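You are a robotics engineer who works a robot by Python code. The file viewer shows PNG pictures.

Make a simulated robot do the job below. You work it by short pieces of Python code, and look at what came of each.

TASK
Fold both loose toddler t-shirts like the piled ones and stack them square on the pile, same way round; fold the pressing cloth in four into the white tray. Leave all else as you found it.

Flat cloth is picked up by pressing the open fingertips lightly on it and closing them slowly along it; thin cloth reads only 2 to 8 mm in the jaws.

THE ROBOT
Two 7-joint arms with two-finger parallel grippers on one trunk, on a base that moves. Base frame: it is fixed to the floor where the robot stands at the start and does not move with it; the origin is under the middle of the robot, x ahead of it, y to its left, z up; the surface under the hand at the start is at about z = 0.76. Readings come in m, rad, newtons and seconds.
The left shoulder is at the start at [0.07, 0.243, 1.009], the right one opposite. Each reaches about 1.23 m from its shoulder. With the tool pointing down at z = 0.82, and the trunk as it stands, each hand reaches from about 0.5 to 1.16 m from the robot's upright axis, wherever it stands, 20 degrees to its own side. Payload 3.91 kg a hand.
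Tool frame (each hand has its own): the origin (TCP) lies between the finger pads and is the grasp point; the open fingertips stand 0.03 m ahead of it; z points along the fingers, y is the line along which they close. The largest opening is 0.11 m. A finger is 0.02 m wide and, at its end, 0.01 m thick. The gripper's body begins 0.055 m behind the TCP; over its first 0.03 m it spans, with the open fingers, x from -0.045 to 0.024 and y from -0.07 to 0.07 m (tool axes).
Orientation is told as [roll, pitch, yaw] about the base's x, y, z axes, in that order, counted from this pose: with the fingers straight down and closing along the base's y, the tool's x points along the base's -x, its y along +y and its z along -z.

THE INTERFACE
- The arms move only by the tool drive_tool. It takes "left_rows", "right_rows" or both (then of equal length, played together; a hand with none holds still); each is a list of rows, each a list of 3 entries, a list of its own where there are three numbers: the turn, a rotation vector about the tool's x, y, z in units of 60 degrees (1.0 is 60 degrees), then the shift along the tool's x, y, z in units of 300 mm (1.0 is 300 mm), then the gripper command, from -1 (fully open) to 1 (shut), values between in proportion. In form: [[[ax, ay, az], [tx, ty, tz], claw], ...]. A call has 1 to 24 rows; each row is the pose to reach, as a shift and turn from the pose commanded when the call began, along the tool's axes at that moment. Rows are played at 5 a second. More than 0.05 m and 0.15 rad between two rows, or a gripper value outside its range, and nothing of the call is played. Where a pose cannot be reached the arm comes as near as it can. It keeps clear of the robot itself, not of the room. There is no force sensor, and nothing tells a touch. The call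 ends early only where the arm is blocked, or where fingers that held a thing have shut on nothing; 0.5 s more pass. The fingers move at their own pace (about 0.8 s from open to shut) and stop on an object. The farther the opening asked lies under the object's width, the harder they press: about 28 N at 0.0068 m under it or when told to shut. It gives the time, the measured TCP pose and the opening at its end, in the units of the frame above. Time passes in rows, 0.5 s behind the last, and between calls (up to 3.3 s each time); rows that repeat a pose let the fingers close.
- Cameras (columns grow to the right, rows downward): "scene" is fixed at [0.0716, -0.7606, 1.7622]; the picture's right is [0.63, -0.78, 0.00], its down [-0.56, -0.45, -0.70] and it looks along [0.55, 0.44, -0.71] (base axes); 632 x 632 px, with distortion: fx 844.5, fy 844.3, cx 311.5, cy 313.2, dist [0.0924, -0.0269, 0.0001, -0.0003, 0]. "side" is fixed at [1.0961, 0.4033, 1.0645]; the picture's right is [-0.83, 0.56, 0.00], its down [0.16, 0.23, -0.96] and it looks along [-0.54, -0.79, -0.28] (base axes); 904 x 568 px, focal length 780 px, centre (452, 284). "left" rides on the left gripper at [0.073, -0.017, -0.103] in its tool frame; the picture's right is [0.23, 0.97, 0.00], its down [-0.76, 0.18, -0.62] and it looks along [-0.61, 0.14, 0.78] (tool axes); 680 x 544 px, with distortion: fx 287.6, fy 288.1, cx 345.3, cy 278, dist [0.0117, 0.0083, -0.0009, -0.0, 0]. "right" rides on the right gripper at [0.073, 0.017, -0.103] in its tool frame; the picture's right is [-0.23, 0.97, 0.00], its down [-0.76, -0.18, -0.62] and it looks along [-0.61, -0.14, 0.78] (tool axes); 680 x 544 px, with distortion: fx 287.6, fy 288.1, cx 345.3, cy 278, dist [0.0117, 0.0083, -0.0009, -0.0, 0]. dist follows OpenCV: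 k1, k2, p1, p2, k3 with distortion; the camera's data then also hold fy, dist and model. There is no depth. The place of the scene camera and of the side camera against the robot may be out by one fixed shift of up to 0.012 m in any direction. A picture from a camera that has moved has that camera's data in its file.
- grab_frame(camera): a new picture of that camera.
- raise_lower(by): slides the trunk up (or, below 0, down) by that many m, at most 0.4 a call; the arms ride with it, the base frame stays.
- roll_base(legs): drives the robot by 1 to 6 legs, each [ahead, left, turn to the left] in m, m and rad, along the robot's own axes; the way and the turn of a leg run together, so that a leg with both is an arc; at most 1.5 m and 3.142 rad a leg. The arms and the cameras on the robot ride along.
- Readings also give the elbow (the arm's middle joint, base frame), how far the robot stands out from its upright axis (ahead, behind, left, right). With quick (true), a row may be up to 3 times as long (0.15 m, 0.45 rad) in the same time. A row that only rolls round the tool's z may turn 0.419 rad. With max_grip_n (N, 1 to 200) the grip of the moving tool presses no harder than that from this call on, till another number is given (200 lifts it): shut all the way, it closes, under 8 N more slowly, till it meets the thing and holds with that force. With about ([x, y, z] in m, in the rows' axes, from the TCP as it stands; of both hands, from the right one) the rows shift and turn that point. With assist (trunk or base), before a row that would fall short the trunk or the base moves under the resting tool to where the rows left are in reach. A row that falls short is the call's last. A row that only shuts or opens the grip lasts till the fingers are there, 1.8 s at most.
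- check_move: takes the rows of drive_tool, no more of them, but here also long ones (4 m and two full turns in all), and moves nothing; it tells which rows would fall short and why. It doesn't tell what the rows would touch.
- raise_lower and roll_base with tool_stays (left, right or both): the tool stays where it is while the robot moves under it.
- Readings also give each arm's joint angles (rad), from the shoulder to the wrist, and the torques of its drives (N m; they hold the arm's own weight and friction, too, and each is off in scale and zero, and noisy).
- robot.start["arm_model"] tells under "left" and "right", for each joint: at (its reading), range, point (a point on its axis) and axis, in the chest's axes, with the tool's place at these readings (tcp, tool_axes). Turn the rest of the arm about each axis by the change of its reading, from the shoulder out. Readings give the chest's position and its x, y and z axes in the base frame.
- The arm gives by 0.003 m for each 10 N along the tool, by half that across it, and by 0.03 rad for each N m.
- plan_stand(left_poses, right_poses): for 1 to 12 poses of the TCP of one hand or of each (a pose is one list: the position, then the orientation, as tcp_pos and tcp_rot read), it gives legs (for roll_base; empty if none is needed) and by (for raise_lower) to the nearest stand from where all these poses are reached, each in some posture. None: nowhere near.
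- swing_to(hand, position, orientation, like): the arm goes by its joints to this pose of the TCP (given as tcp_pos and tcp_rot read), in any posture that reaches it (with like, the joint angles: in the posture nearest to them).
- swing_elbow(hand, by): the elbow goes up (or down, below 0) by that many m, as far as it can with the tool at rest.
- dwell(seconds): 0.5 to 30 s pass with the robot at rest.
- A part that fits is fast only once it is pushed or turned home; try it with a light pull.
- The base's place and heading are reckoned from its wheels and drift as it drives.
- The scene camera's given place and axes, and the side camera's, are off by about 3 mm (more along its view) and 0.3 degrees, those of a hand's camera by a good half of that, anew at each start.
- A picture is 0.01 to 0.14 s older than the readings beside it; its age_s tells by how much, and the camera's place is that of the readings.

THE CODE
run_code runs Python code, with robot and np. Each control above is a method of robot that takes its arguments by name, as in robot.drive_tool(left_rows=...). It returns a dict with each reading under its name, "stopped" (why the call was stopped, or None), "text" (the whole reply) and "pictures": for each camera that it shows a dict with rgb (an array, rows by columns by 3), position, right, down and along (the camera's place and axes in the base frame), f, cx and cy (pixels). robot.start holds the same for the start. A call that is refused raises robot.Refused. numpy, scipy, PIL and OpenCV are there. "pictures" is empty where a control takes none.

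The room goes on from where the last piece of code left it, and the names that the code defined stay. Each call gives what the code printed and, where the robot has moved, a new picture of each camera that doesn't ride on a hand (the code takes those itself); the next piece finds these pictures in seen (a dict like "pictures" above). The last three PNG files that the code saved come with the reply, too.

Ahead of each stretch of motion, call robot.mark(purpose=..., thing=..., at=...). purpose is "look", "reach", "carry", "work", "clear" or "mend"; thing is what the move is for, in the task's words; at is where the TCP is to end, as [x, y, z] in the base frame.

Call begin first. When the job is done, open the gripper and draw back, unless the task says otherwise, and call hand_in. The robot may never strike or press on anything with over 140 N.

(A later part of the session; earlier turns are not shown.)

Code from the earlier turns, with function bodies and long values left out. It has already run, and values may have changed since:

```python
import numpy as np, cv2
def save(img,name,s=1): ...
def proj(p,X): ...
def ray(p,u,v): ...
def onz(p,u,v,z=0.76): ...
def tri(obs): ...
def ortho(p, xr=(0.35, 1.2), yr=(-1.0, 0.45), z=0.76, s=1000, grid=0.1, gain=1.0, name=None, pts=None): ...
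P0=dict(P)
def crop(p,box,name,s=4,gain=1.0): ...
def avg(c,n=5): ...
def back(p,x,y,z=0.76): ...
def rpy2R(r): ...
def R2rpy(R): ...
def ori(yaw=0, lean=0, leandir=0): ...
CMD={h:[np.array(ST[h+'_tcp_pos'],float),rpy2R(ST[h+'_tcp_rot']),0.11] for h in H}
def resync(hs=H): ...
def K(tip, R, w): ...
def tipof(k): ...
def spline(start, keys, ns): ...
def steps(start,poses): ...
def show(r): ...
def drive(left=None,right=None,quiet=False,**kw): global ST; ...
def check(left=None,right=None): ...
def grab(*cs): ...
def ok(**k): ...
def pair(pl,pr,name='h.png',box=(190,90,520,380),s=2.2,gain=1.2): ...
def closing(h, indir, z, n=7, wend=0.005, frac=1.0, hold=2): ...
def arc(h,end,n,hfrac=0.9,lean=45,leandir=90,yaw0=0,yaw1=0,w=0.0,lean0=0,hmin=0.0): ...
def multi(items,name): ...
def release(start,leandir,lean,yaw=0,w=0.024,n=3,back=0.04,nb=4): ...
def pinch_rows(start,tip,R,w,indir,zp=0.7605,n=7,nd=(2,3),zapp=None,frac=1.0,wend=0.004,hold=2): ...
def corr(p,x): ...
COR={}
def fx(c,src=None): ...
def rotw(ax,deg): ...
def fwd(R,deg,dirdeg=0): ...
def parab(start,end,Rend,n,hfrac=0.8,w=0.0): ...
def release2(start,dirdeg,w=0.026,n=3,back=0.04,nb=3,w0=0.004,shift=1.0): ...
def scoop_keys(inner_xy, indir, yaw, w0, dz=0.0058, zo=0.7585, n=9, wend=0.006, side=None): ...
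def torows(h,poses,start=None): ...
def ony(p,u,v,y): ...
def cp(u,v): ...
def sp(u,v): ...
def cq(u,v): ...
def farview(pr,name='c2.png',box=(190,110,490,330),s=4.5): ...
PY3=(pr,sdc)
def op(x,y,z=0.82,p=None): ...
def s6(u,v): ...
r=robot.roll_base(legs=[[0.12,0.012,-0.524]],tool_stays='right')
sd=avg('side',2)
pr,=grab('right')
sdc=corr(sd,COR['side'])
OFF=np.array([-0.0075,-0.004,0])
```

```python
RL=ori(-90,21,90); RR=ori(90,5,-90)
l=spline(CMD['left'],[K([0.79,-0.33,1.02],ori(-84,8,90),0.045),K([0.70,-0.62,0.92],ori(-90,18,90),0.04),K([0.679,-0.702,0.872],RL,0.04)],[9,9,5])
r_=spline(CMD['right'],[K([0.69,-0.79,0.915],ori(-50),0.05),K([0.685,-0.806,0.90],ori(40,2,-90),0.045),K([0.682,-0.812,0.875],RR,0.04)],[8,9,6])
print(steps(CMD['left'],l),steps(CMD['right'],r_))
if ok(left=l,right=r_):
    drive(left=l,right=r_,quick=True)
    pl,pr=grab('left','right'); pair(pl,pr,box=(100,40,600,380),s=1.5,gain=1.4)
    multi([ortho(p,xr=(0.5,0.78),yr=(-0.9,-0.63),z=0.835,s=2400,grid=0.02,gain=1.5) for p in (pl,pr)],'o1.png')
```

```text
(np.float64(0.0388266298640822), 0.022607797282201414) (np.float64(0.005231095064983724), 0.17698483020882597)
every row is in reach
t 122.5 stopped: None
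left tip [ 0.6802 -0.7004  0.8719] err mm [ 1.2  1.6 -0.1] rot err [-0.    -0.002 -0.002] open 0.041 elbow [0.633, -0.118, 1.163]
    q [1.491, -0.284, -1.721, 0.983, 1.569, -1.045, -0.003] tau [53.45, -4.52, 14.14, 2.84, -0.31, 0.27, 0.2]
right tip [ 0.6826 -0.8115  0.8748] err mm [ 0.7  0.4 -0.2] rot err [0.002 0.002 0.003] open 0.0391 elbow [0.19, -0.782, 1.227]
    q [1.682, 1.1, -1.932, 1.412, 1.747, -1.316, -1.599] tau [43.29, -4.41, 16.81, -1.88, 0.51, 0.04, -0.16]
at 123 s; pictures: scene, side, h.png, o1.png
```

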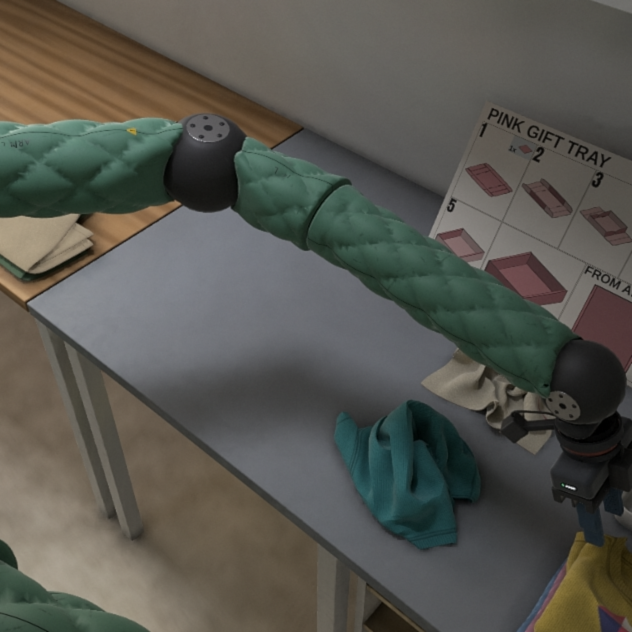

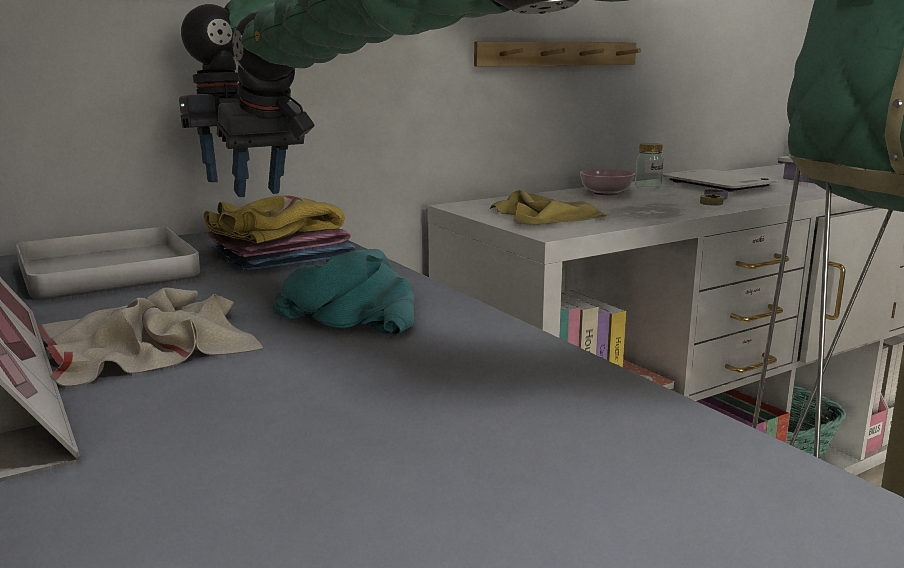

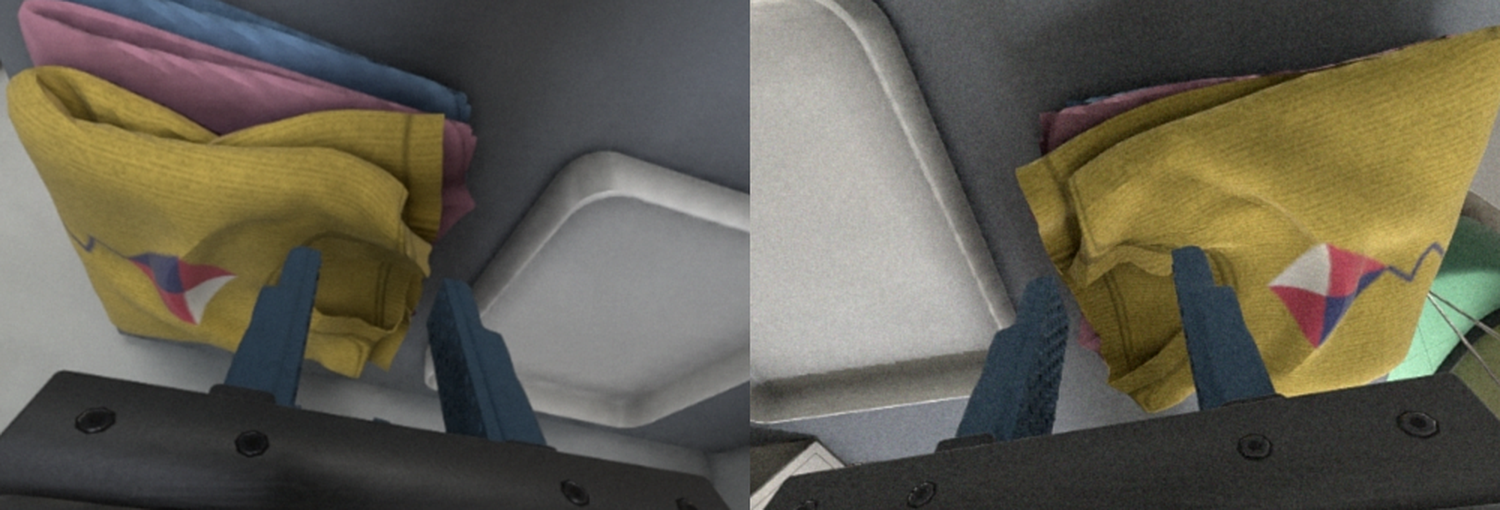

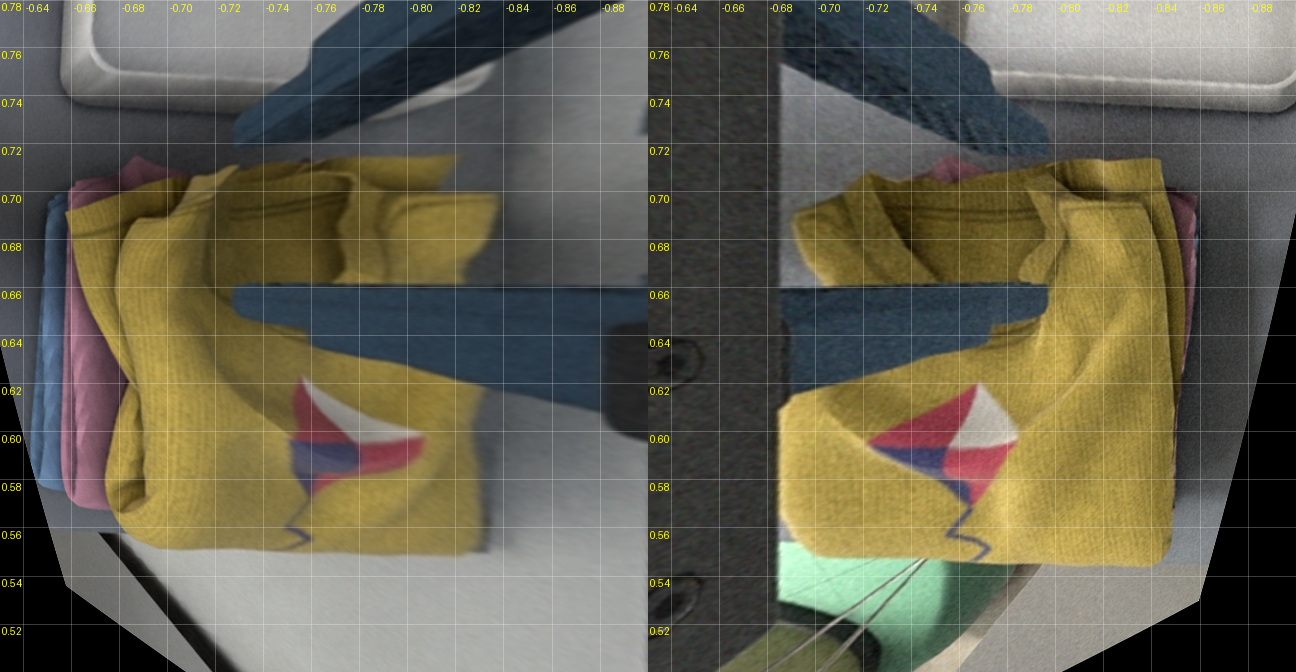

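```python
l=pinch_rows(CMD['left'],[0.679,-0.699],RL,0.036,[1,0,0],zp=0.8185,zapp=0.845,nd=(2,3),n=6,hold=1)
r_=pinch_rows(CMD['right'],[0.686,-0.816],RR,0.036,[1,0,0],zp=0.823,zapp=0.85,nd=(2,3),n=6,hold=1)
if ok(left=l,right=r_):
    robot.mark(purpose='mend',thing="yellow t-shirt on the pile: pinch both shoulders",at=l[-1][0].tolist())
    drive(left=l,right=r_)
    pl,pr,sd=grab('left','right','side'); pair(pl,pr,box=(100,40,600,380),s=1.5,gain=1.4); crop(sd,(180,160,380,290),'c1.png',6,1.6)
```

```text
every row is in reach
t 125.6 stopped: None
left tip [ 0.6961 -0.6973  0.8187] err mm [1.1 1.7 0.2] rot err [-0.003 -0.     0.002] open 0.0025 elbow [0.626, -0.121, 1.13]
    q [1.428, -0.295, -1.747, 0.916, 1.555, -1.002, -0.054] tau [52.79, -6.31, 12.16, 1.73, -0.5, 0.37, 0.21]
right tip [ 0.703  -0.8156  0.8225] err mm [ 0.9  0.2 -0.5] rot err [ 0.005 -0.002  0.001] open 0.002 elbow [0.221, -0.773, 1.21]
    q [1.621, 1.04, -1.957, 1.325, 1.772, -1.241, -1.635] tau [45.14, -2.4, 16.6, -2.12, 0.41, -0.05, -0.14]
at 126 s; pictures: scene, side, h.png, c1.png
```

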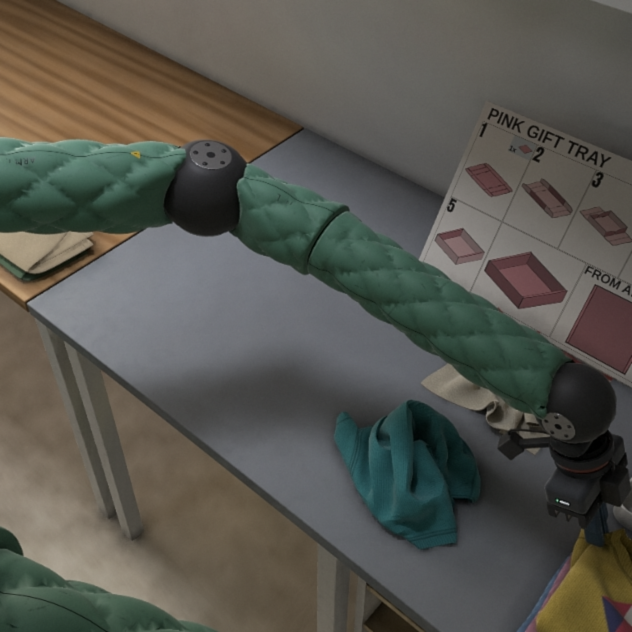

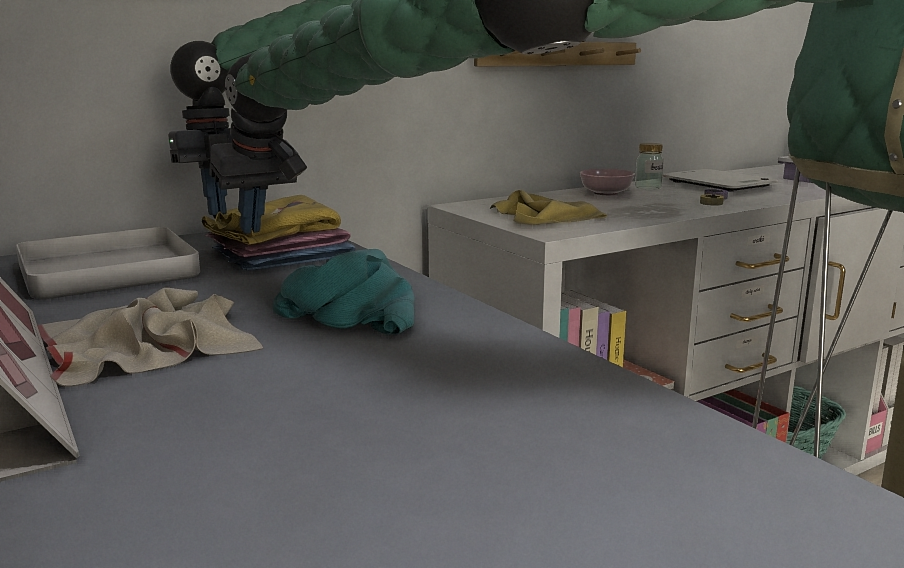

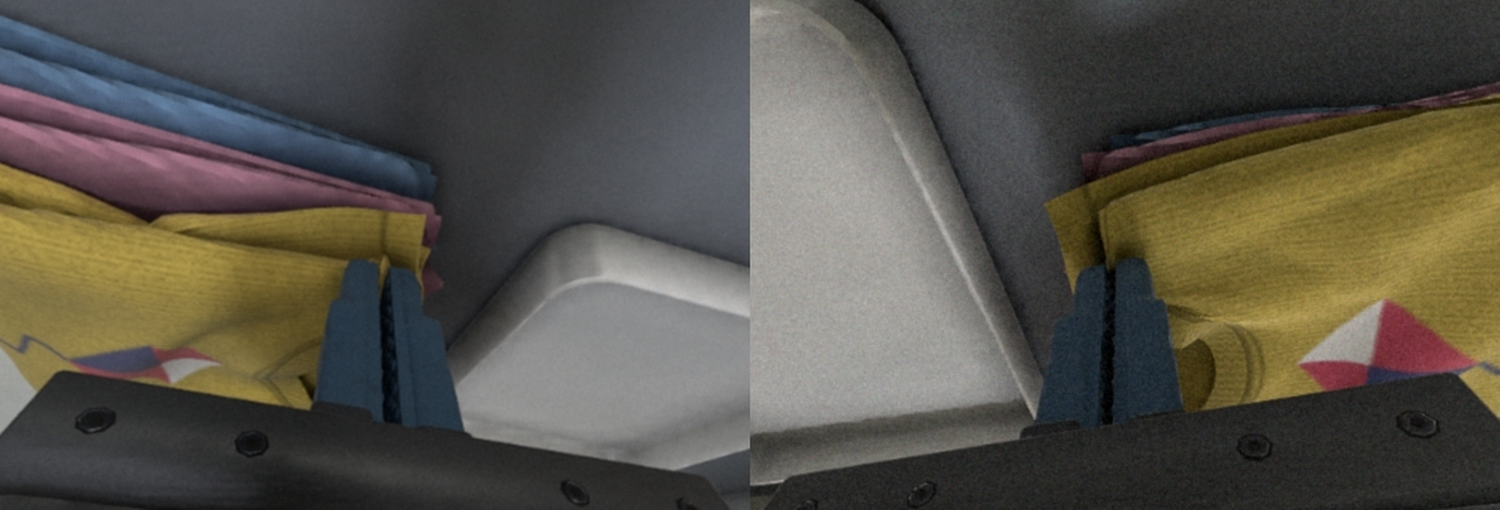

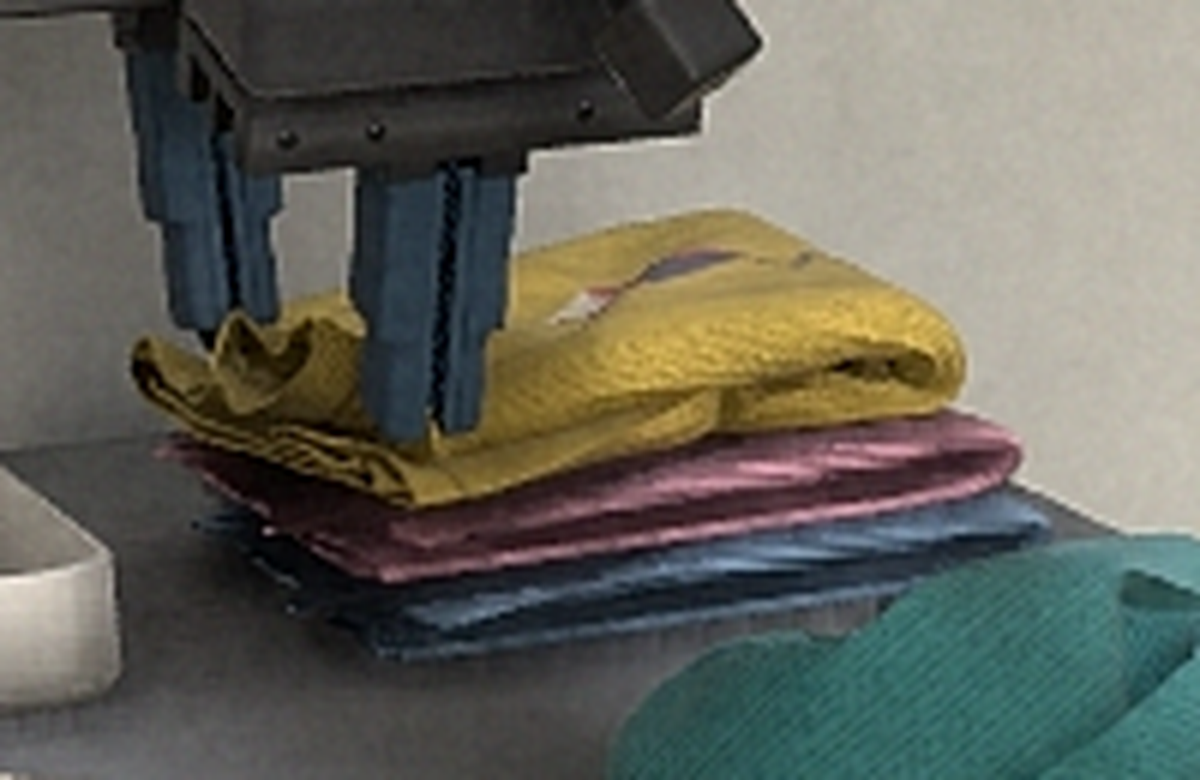

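```python
l=spline(CMD['left'],[K([0.695,-0.693,0.826],fwd(RL,5),0),K([0.697,-0.692,0.811],fwd(RL,12),0)],[5,4])
r_=spline(CMD['right'],[K([0.699,-0.831,0.83],fwd(RR,5),0),K([0.699,-0.832,0.816],fwd(RR,12),0)],[5,4])
if ok(left=l,right=r_):
    robot.mark(purpose='mend',thing="yellow t-shirt on the pile: spread the shoulders",at=l[-1][0].tolist())
    drive(left=l,right=r_)
    pl,pr,sd=grab('left','right','side'); pair(pl,pr,box=(60,0,640,380),s=1.3,gain=1.4); crop(sd,(180,160,380,290),'c1.png',6,1.6)
```

```text
every row is in reach
t 128.0 stopped: None
left tip [ 0.6976 -0.6901  0.8129] err mm [0.7 1.9 1.9] rot err [-0.002  0.001 -0.001] open 0.0025 elbow [0.62, -0.119, 1.0999]
    q [1.358, -0.295, -1.632, 0.81, 1.696, -1.096, -0.202] tau [51.03, -6.87, 9.14, 3.95, -0.45, 0.26, 0.27]
right tip [ 0.6996 -0.8322  0.8155] err mm [ 0.6 -0.3 -0.5] rot err [ 0.004 -0.001  0.002] open 0.002 elbow [0.27, -0.755, 1.205]
    q [1.6, 0.942, -1.974, 1.164, 1.805, -1.438, -1.684] tau [49.73, -0.13, 13.95, -2.81, 0.25, -0.3, -0.03]
at 128 s; pictures: scene, side, h.png, c1.png
```

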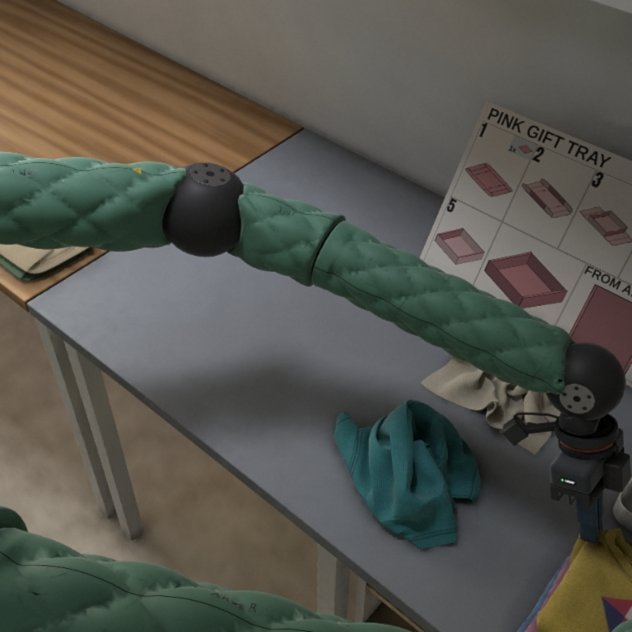

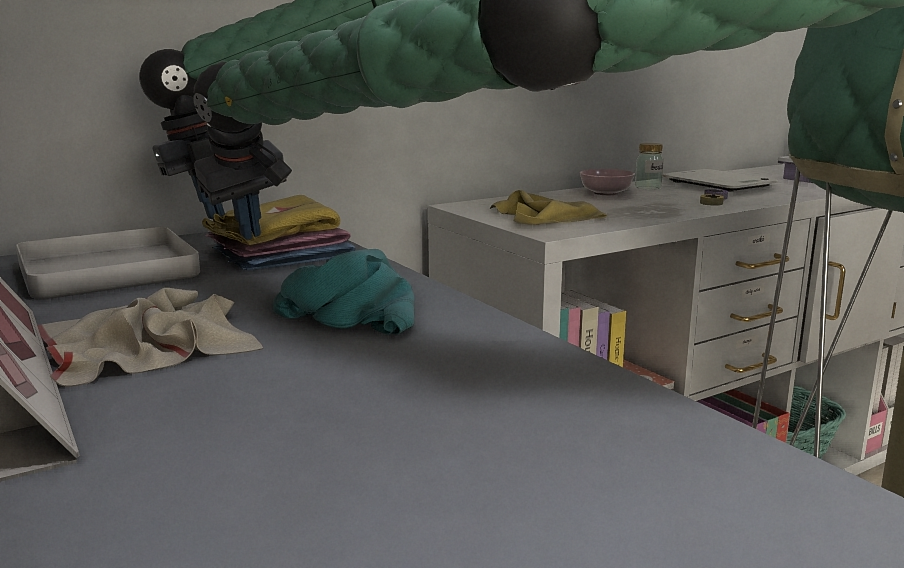

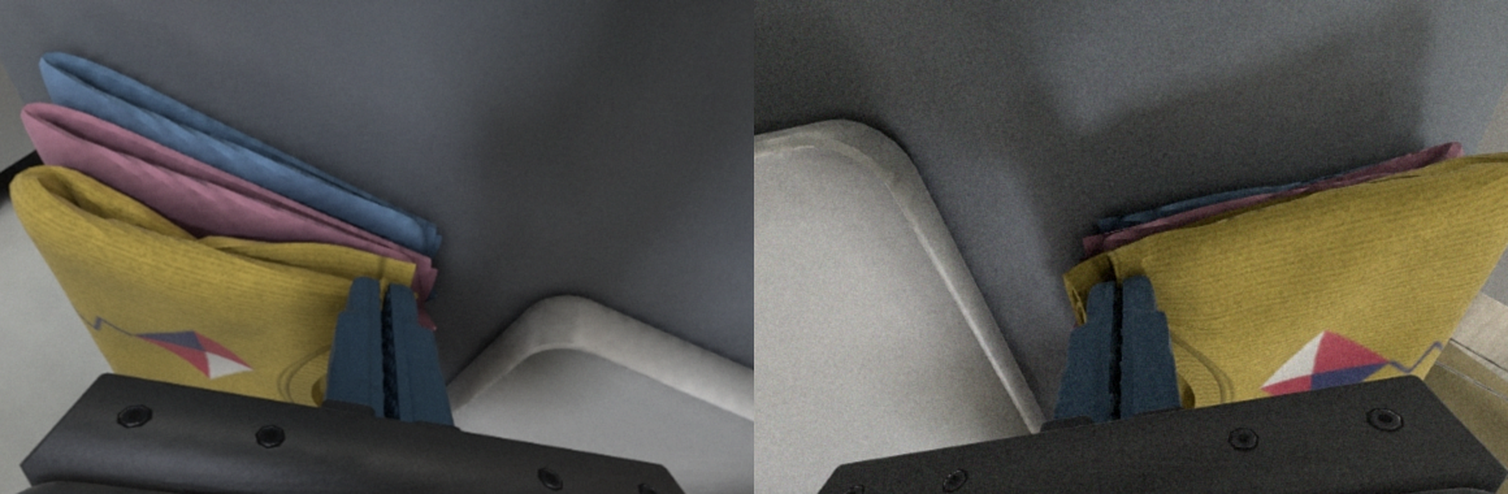

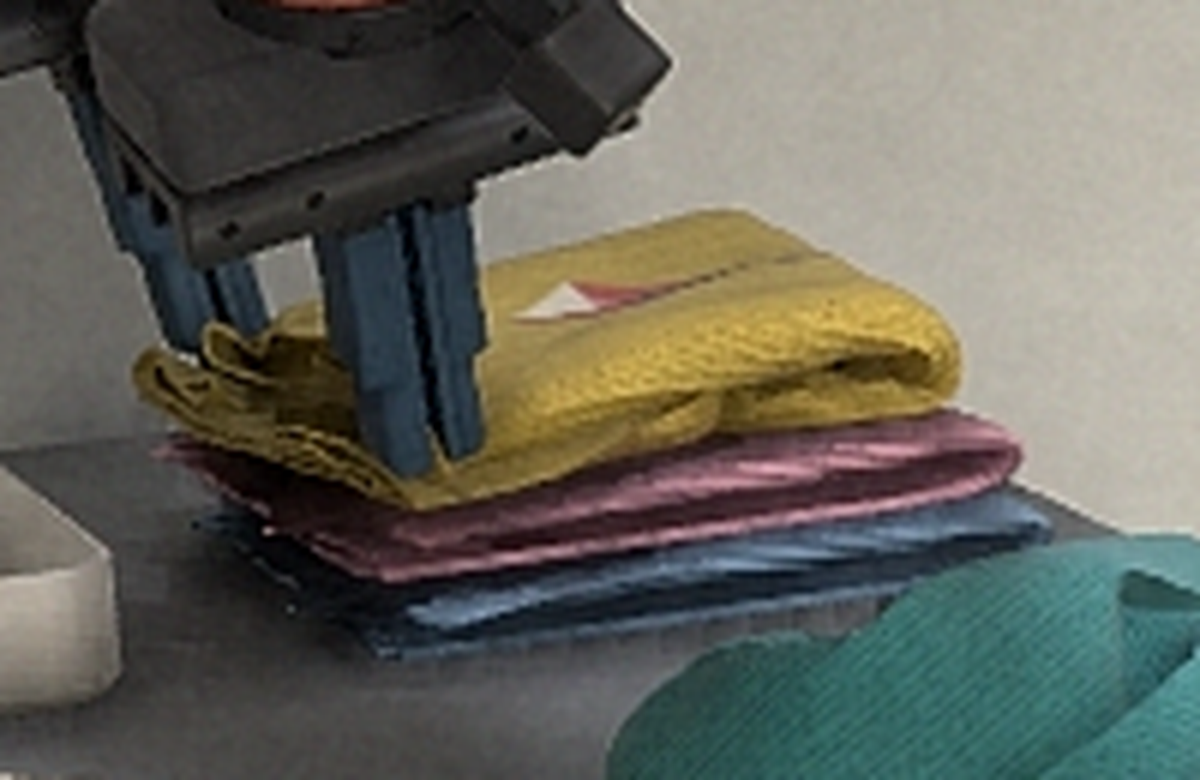

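```python
l=release2(CMD['left'],0,w=0.02,shift=0.0,back=0.04); r_=release2(CMD['right'],0,w=0.02,shift=0.0,back=0.04)
l+=spline(l[-1],[K([0.70,-0.58,0.92],ori(-85,12,90),0.04),K([0.69,-0.42,0.96],ori(-80,0,90),0.06)],[6,8])
r_+=spline(r_[-1],[K([0.70,-0.80,0.92],ori(90),0.04),K([0.66,-0.70,0.96],ori(85),0.06)],[6,8])
if ok(left=l,right=r_):
    robot.mark(purpose='clear',thing="yellow t-shirt on the pile",at=l[-1][0].tolist())
    drive(left=l,right=r_)
    pl,pr,sd,sc=[avg(c,3) for c in ('left','right','side','scene')]
    crop(sd,(180,160,440,350),'c1.png',5,1.6); crop(pl,(100,0,580,340),'l.png',2.8,1.6)
    ortho(pr,xr=(0.5,0.8),yr=(-0.9,-0.5),z=0.82,s=2800,grid=0.02,gain=1.5,name='o1.png')
```

```text
every row is in reach
t 138.9 stopped: None
left tip [ 0.6904 -0.4178  0.9603] err mm [0.3 2.3 0.3] rot err [-0.004 -0.003  0.003] open 0.0601 elbow [0.725, 0.083, 1.274]
    q [1.709, 0.126, -1.768, 1.593, 1.693, -1.381, 0.347] tau [51.38, 0.16, 16.26, -0.92, -0.29, 0.02, 0.1]
right tip [ 0.6603 -0.6992  0.96  ] err mm [0.2 0.8 0. ] rot err [-0.    -0.005  0.005] open 0.0603 elbow [0.163, -0.785, 1.261]
    q [1.834, 1.14, -1.944, 1.73, 1.648, -1.412, -1.22] tau [39.53, -8.27, 17.72, -0.99, 0.24, 0.03, -0.03]
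at 139 s; pictures: scene, side, c1.png, l.png, o1.png
```

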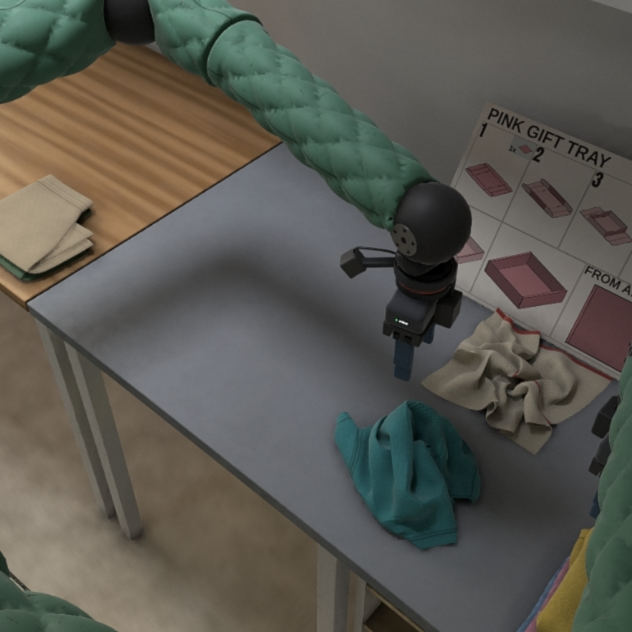

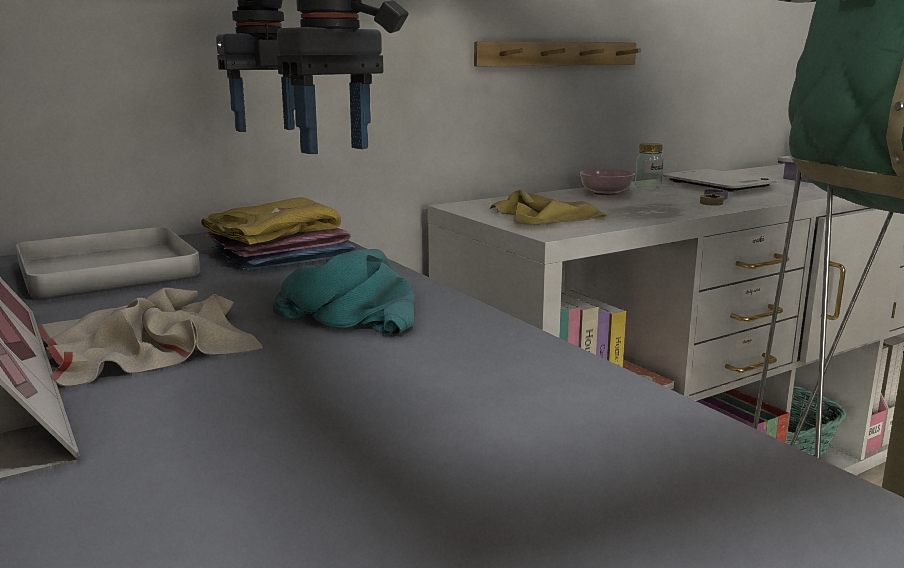

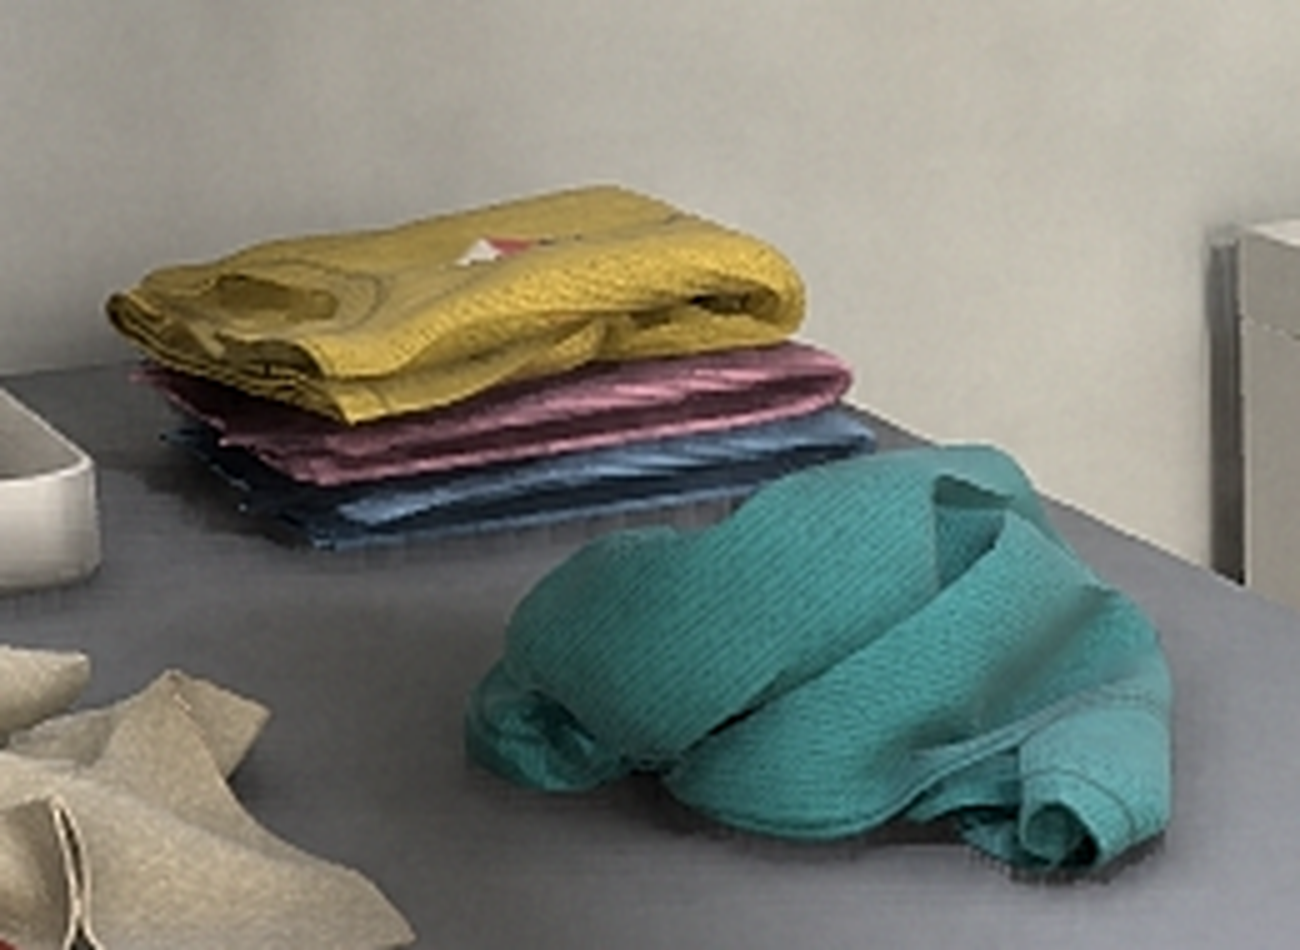

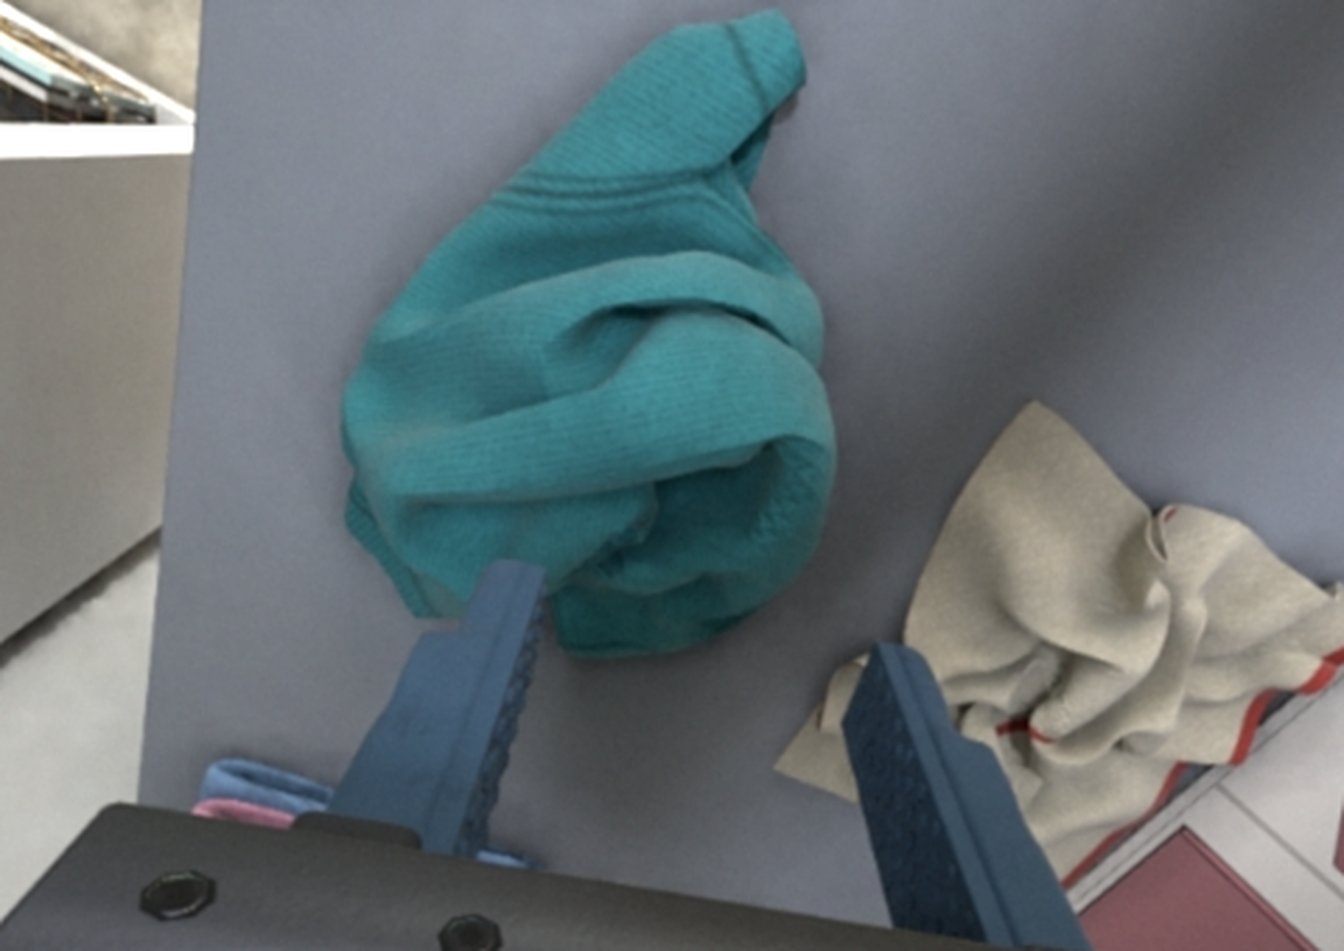

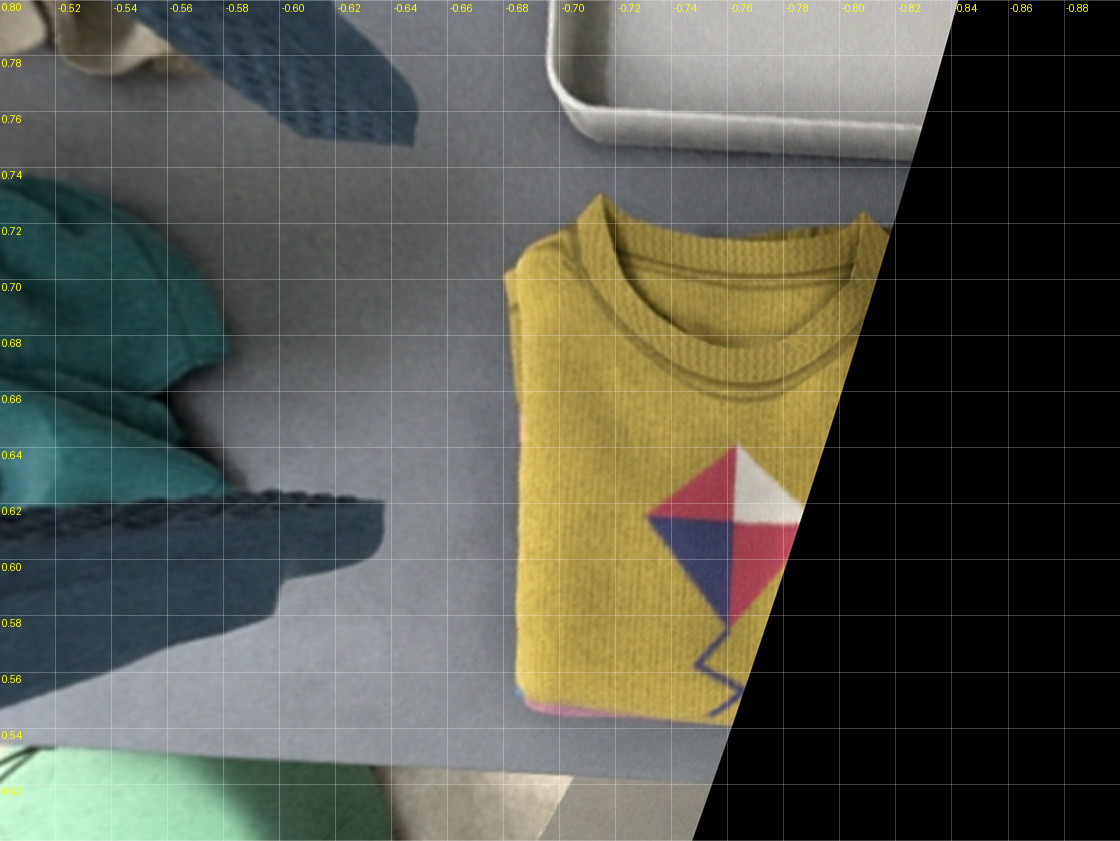

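```python
PT1=dict(left=pl,right=pr,side=sd,scene=sc)
def fxt(p,c):
    q=corr(p,COR[c]); q['position']=q['position']+OFF; return q
def shiftp(p):
    q=dict(p); q['position']=p['position']+OFF; return q
kw=dict(xr=(0.55,0.82),yr=(-0.59,-0.28),z=0.775,s=2300,grid=0.02,gain=1.9)
multi([ortho(pl,**kw),ortho(fxt(sc,'scene'),**kw)],'o1.png')
multi([ortho(pr,**kw),ortho(shiftp(P0['right']),**kw)],'o2.png')
crop(P0['right'],(410,0,680,230),'c1.png',5,2.0)
```

```text
at 139 s; pictures: o1.png, o2.png, c1.png
```

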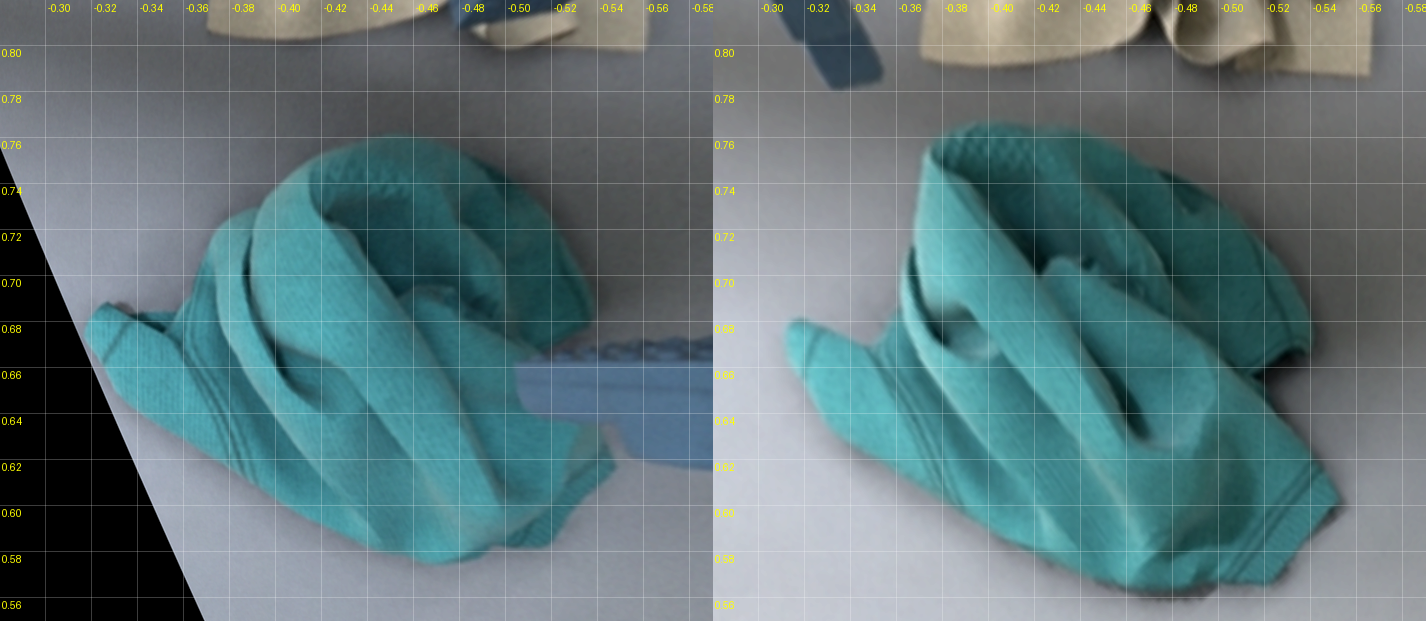

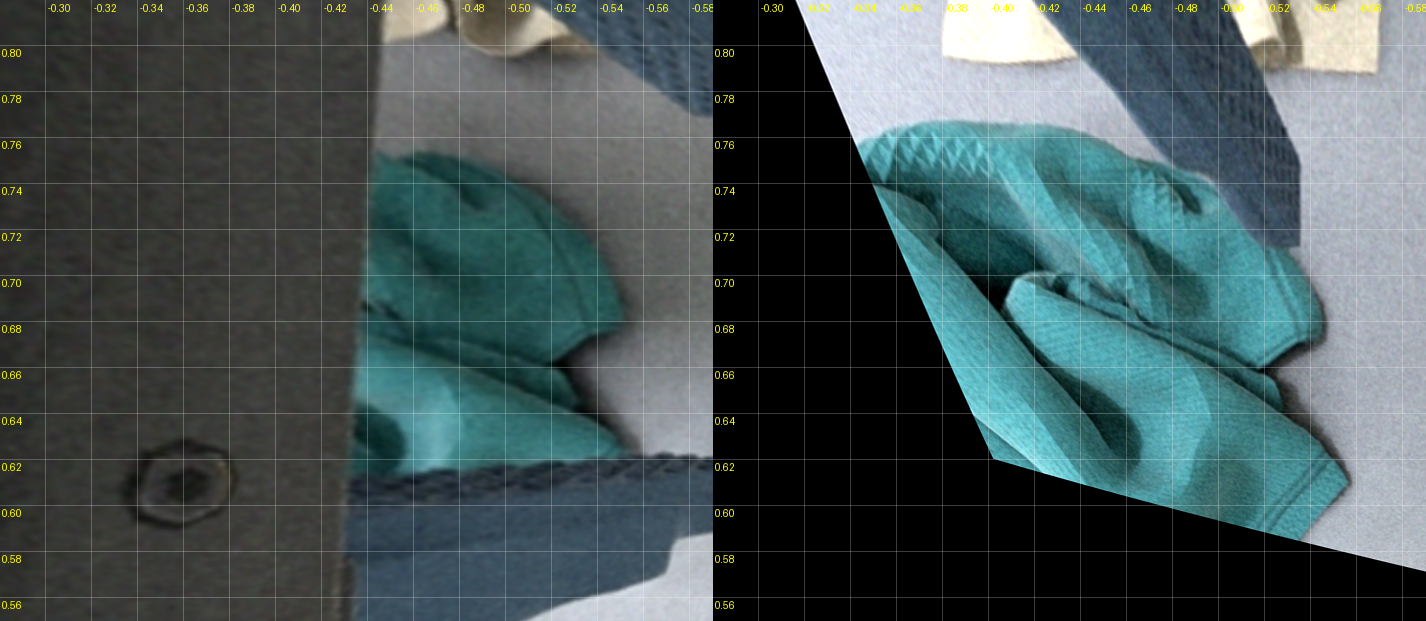

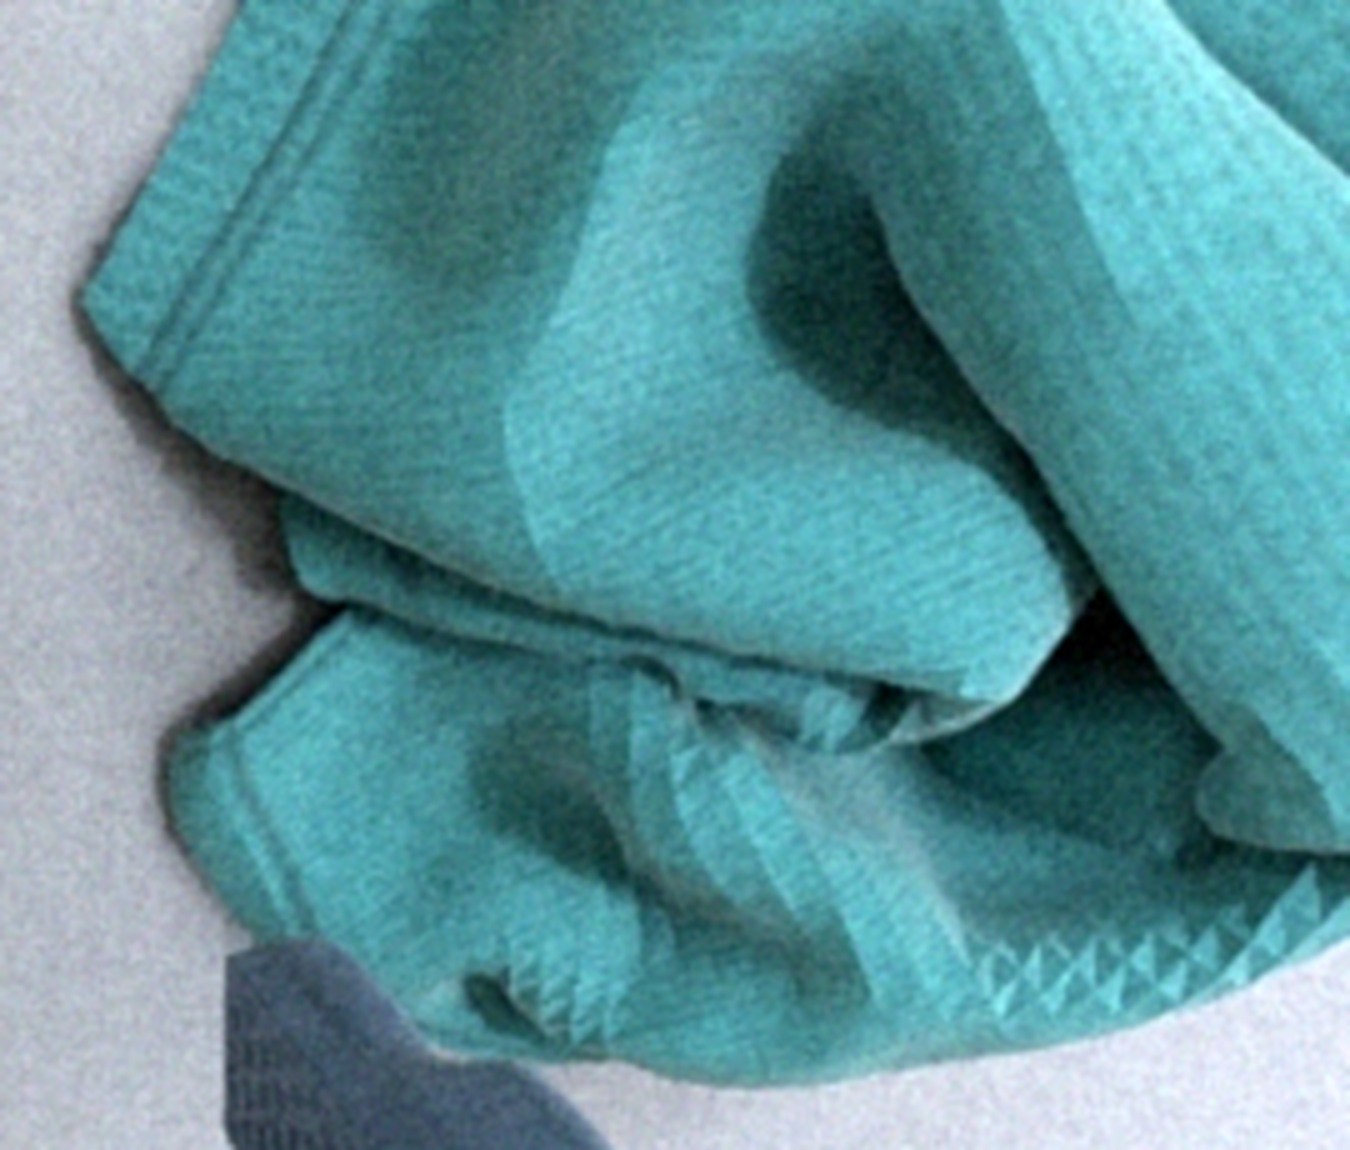

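```python
R0p=shiftp(P0['right']); scT=fxt(sc,'scene')
def o_(p,x,y,z=0.775): return tuple(proj(p,[x,y,z]))
for k,obs in {'corner':[(R0p,445,149),(pr,*o_(pr,0.677,-0.549))],'seam/hem line':[(R0p,457,145),(pr,*o_(pr,0.675,-0.535))],'seam end':[(R0p,479,123),(pr,*o_(pr,0.662,-0.521))],
              'corner w. left':[(R0p,445,149),(pl,*o_(pl,0.679,-0.537))]}.items():
    X,e=tri(obs); print(k,X.round(4),np.round(e,4))
crop(pr,(250,230,480,380),'c1.png',6,2.2)
```

```text
corner [ 0.6786 -0.5397  0.7615] [0.0001 0.0001]
seam/hem line [ 0.6751 -0.5319  0.7705] [0.0004 0.0004]
seam end [ 0.6629 -0.5135  0.7656] [0.0002 0.0002]
corner w. left [ 0.6782 -0.5414  0.7666] [0.0014 0.0014]
at 139 s; pictures: c1.png
```

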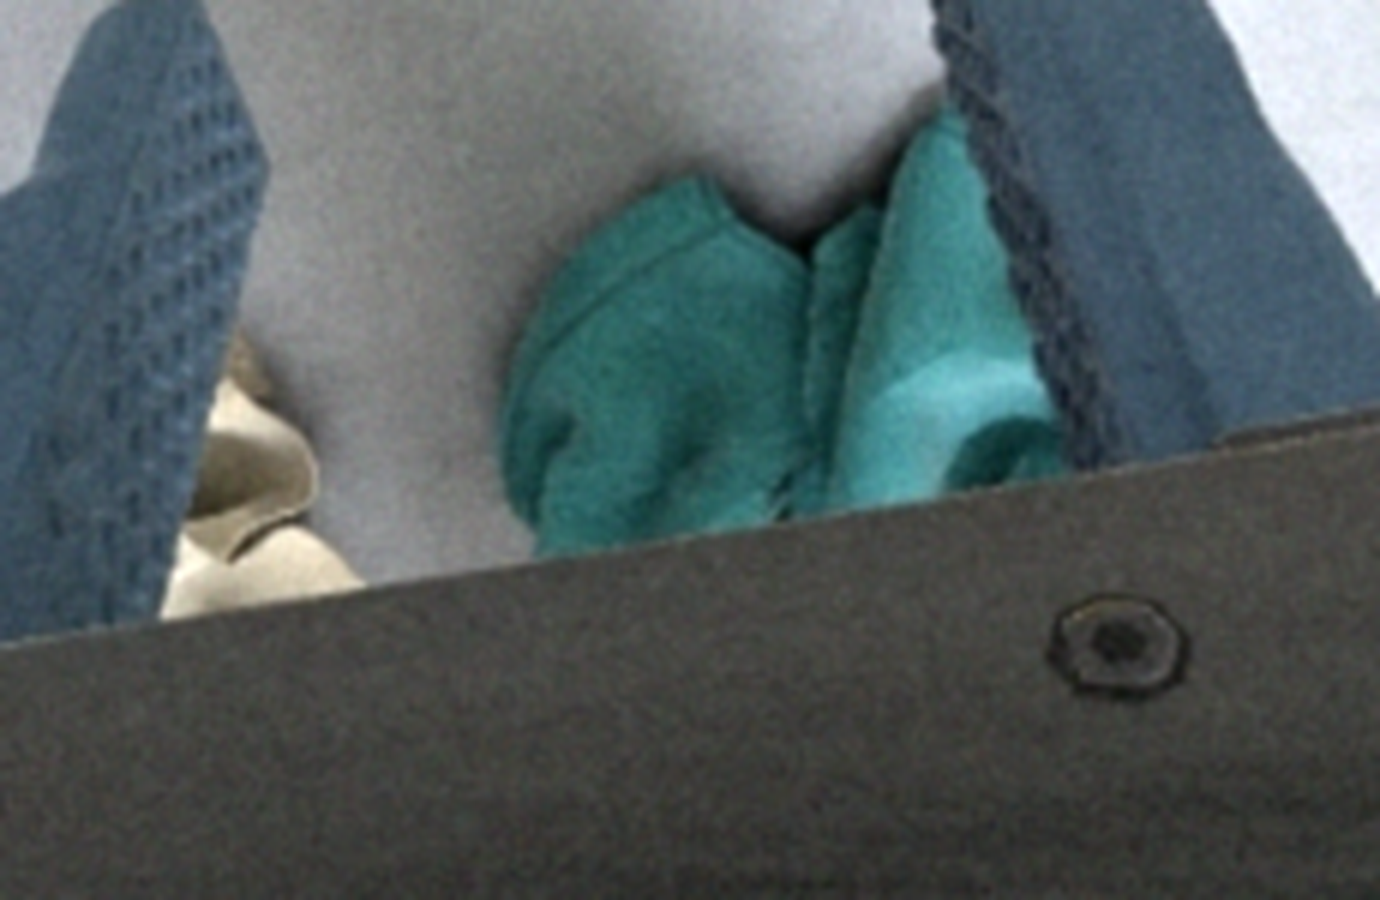

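```python
a,b,rows=scoop_keys([0.683,-0.506],[-0.375,0.927],22,0.034,dz=0.003,zo=0.7585,n=6)
ta=tipof(a)
r_=spline(CMD['right'],[K([0.675,-0.60,0.89],ori(55),0.045),K(ta+[0,-0.003,0.03],a[1],0.034),a,b],[5,6,2,2])+rows[:-1]
l=spline(CMD['left'],[K([0.72,-0.15,0.98],ori(-70),0.06),K([0.74,0.10,1.0],ori(-60),0.06)],[8,9])
print(len(r_),steps(CMD['right'],r_),steps(CMD['left'],l))
if ok(left=l,right=r_):
    robot.mark(purpose='reach',thing="teal t-shirt's free hem corner",at=r_[-1][0].tolist())
    drive(left=l,right=r_)
    pr,=grab('right'); crop(pr,(170,60,560,360),'c1.png',3,1.8)
```

```text
23 (np.float64(0.026905219475473693), 0.10471975511966004) (np.float64(0.03661376693074732), 0.02181661564992936)
every row is in reach
t 149.5 stopped: None
left tip [0.7402 0.1025 0.9991] err mm [ 0.1  2.6 -0.9] rot err [-0.003 -0.002  0.001] open 0.0601 elbow [0.589, 0.583, 1.274]
    q [1.857, 1.119, -1.868, 2.203, 1.641, -1.461, 0.312] tau [32.9, -8.83, 13.78, 0.59, -0.43, -0.01, 0.31]
right tip [ 0.6855 -0.5068  0.7633] err mm [1.4 1.9 2.4] rot err [-0.001 -0.     0.002] open 0.0058 elbow [0.285, -0.749, 1.191]
    q [1.564, 0.911, -1.988, 1.738, 1.689, -1.127, 0.079] tau [43.38, 0.39, 13.85, 0.5, 0.32, -0.2, -0.02]
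at 150 s; pictures: scene, side, c1.png
```

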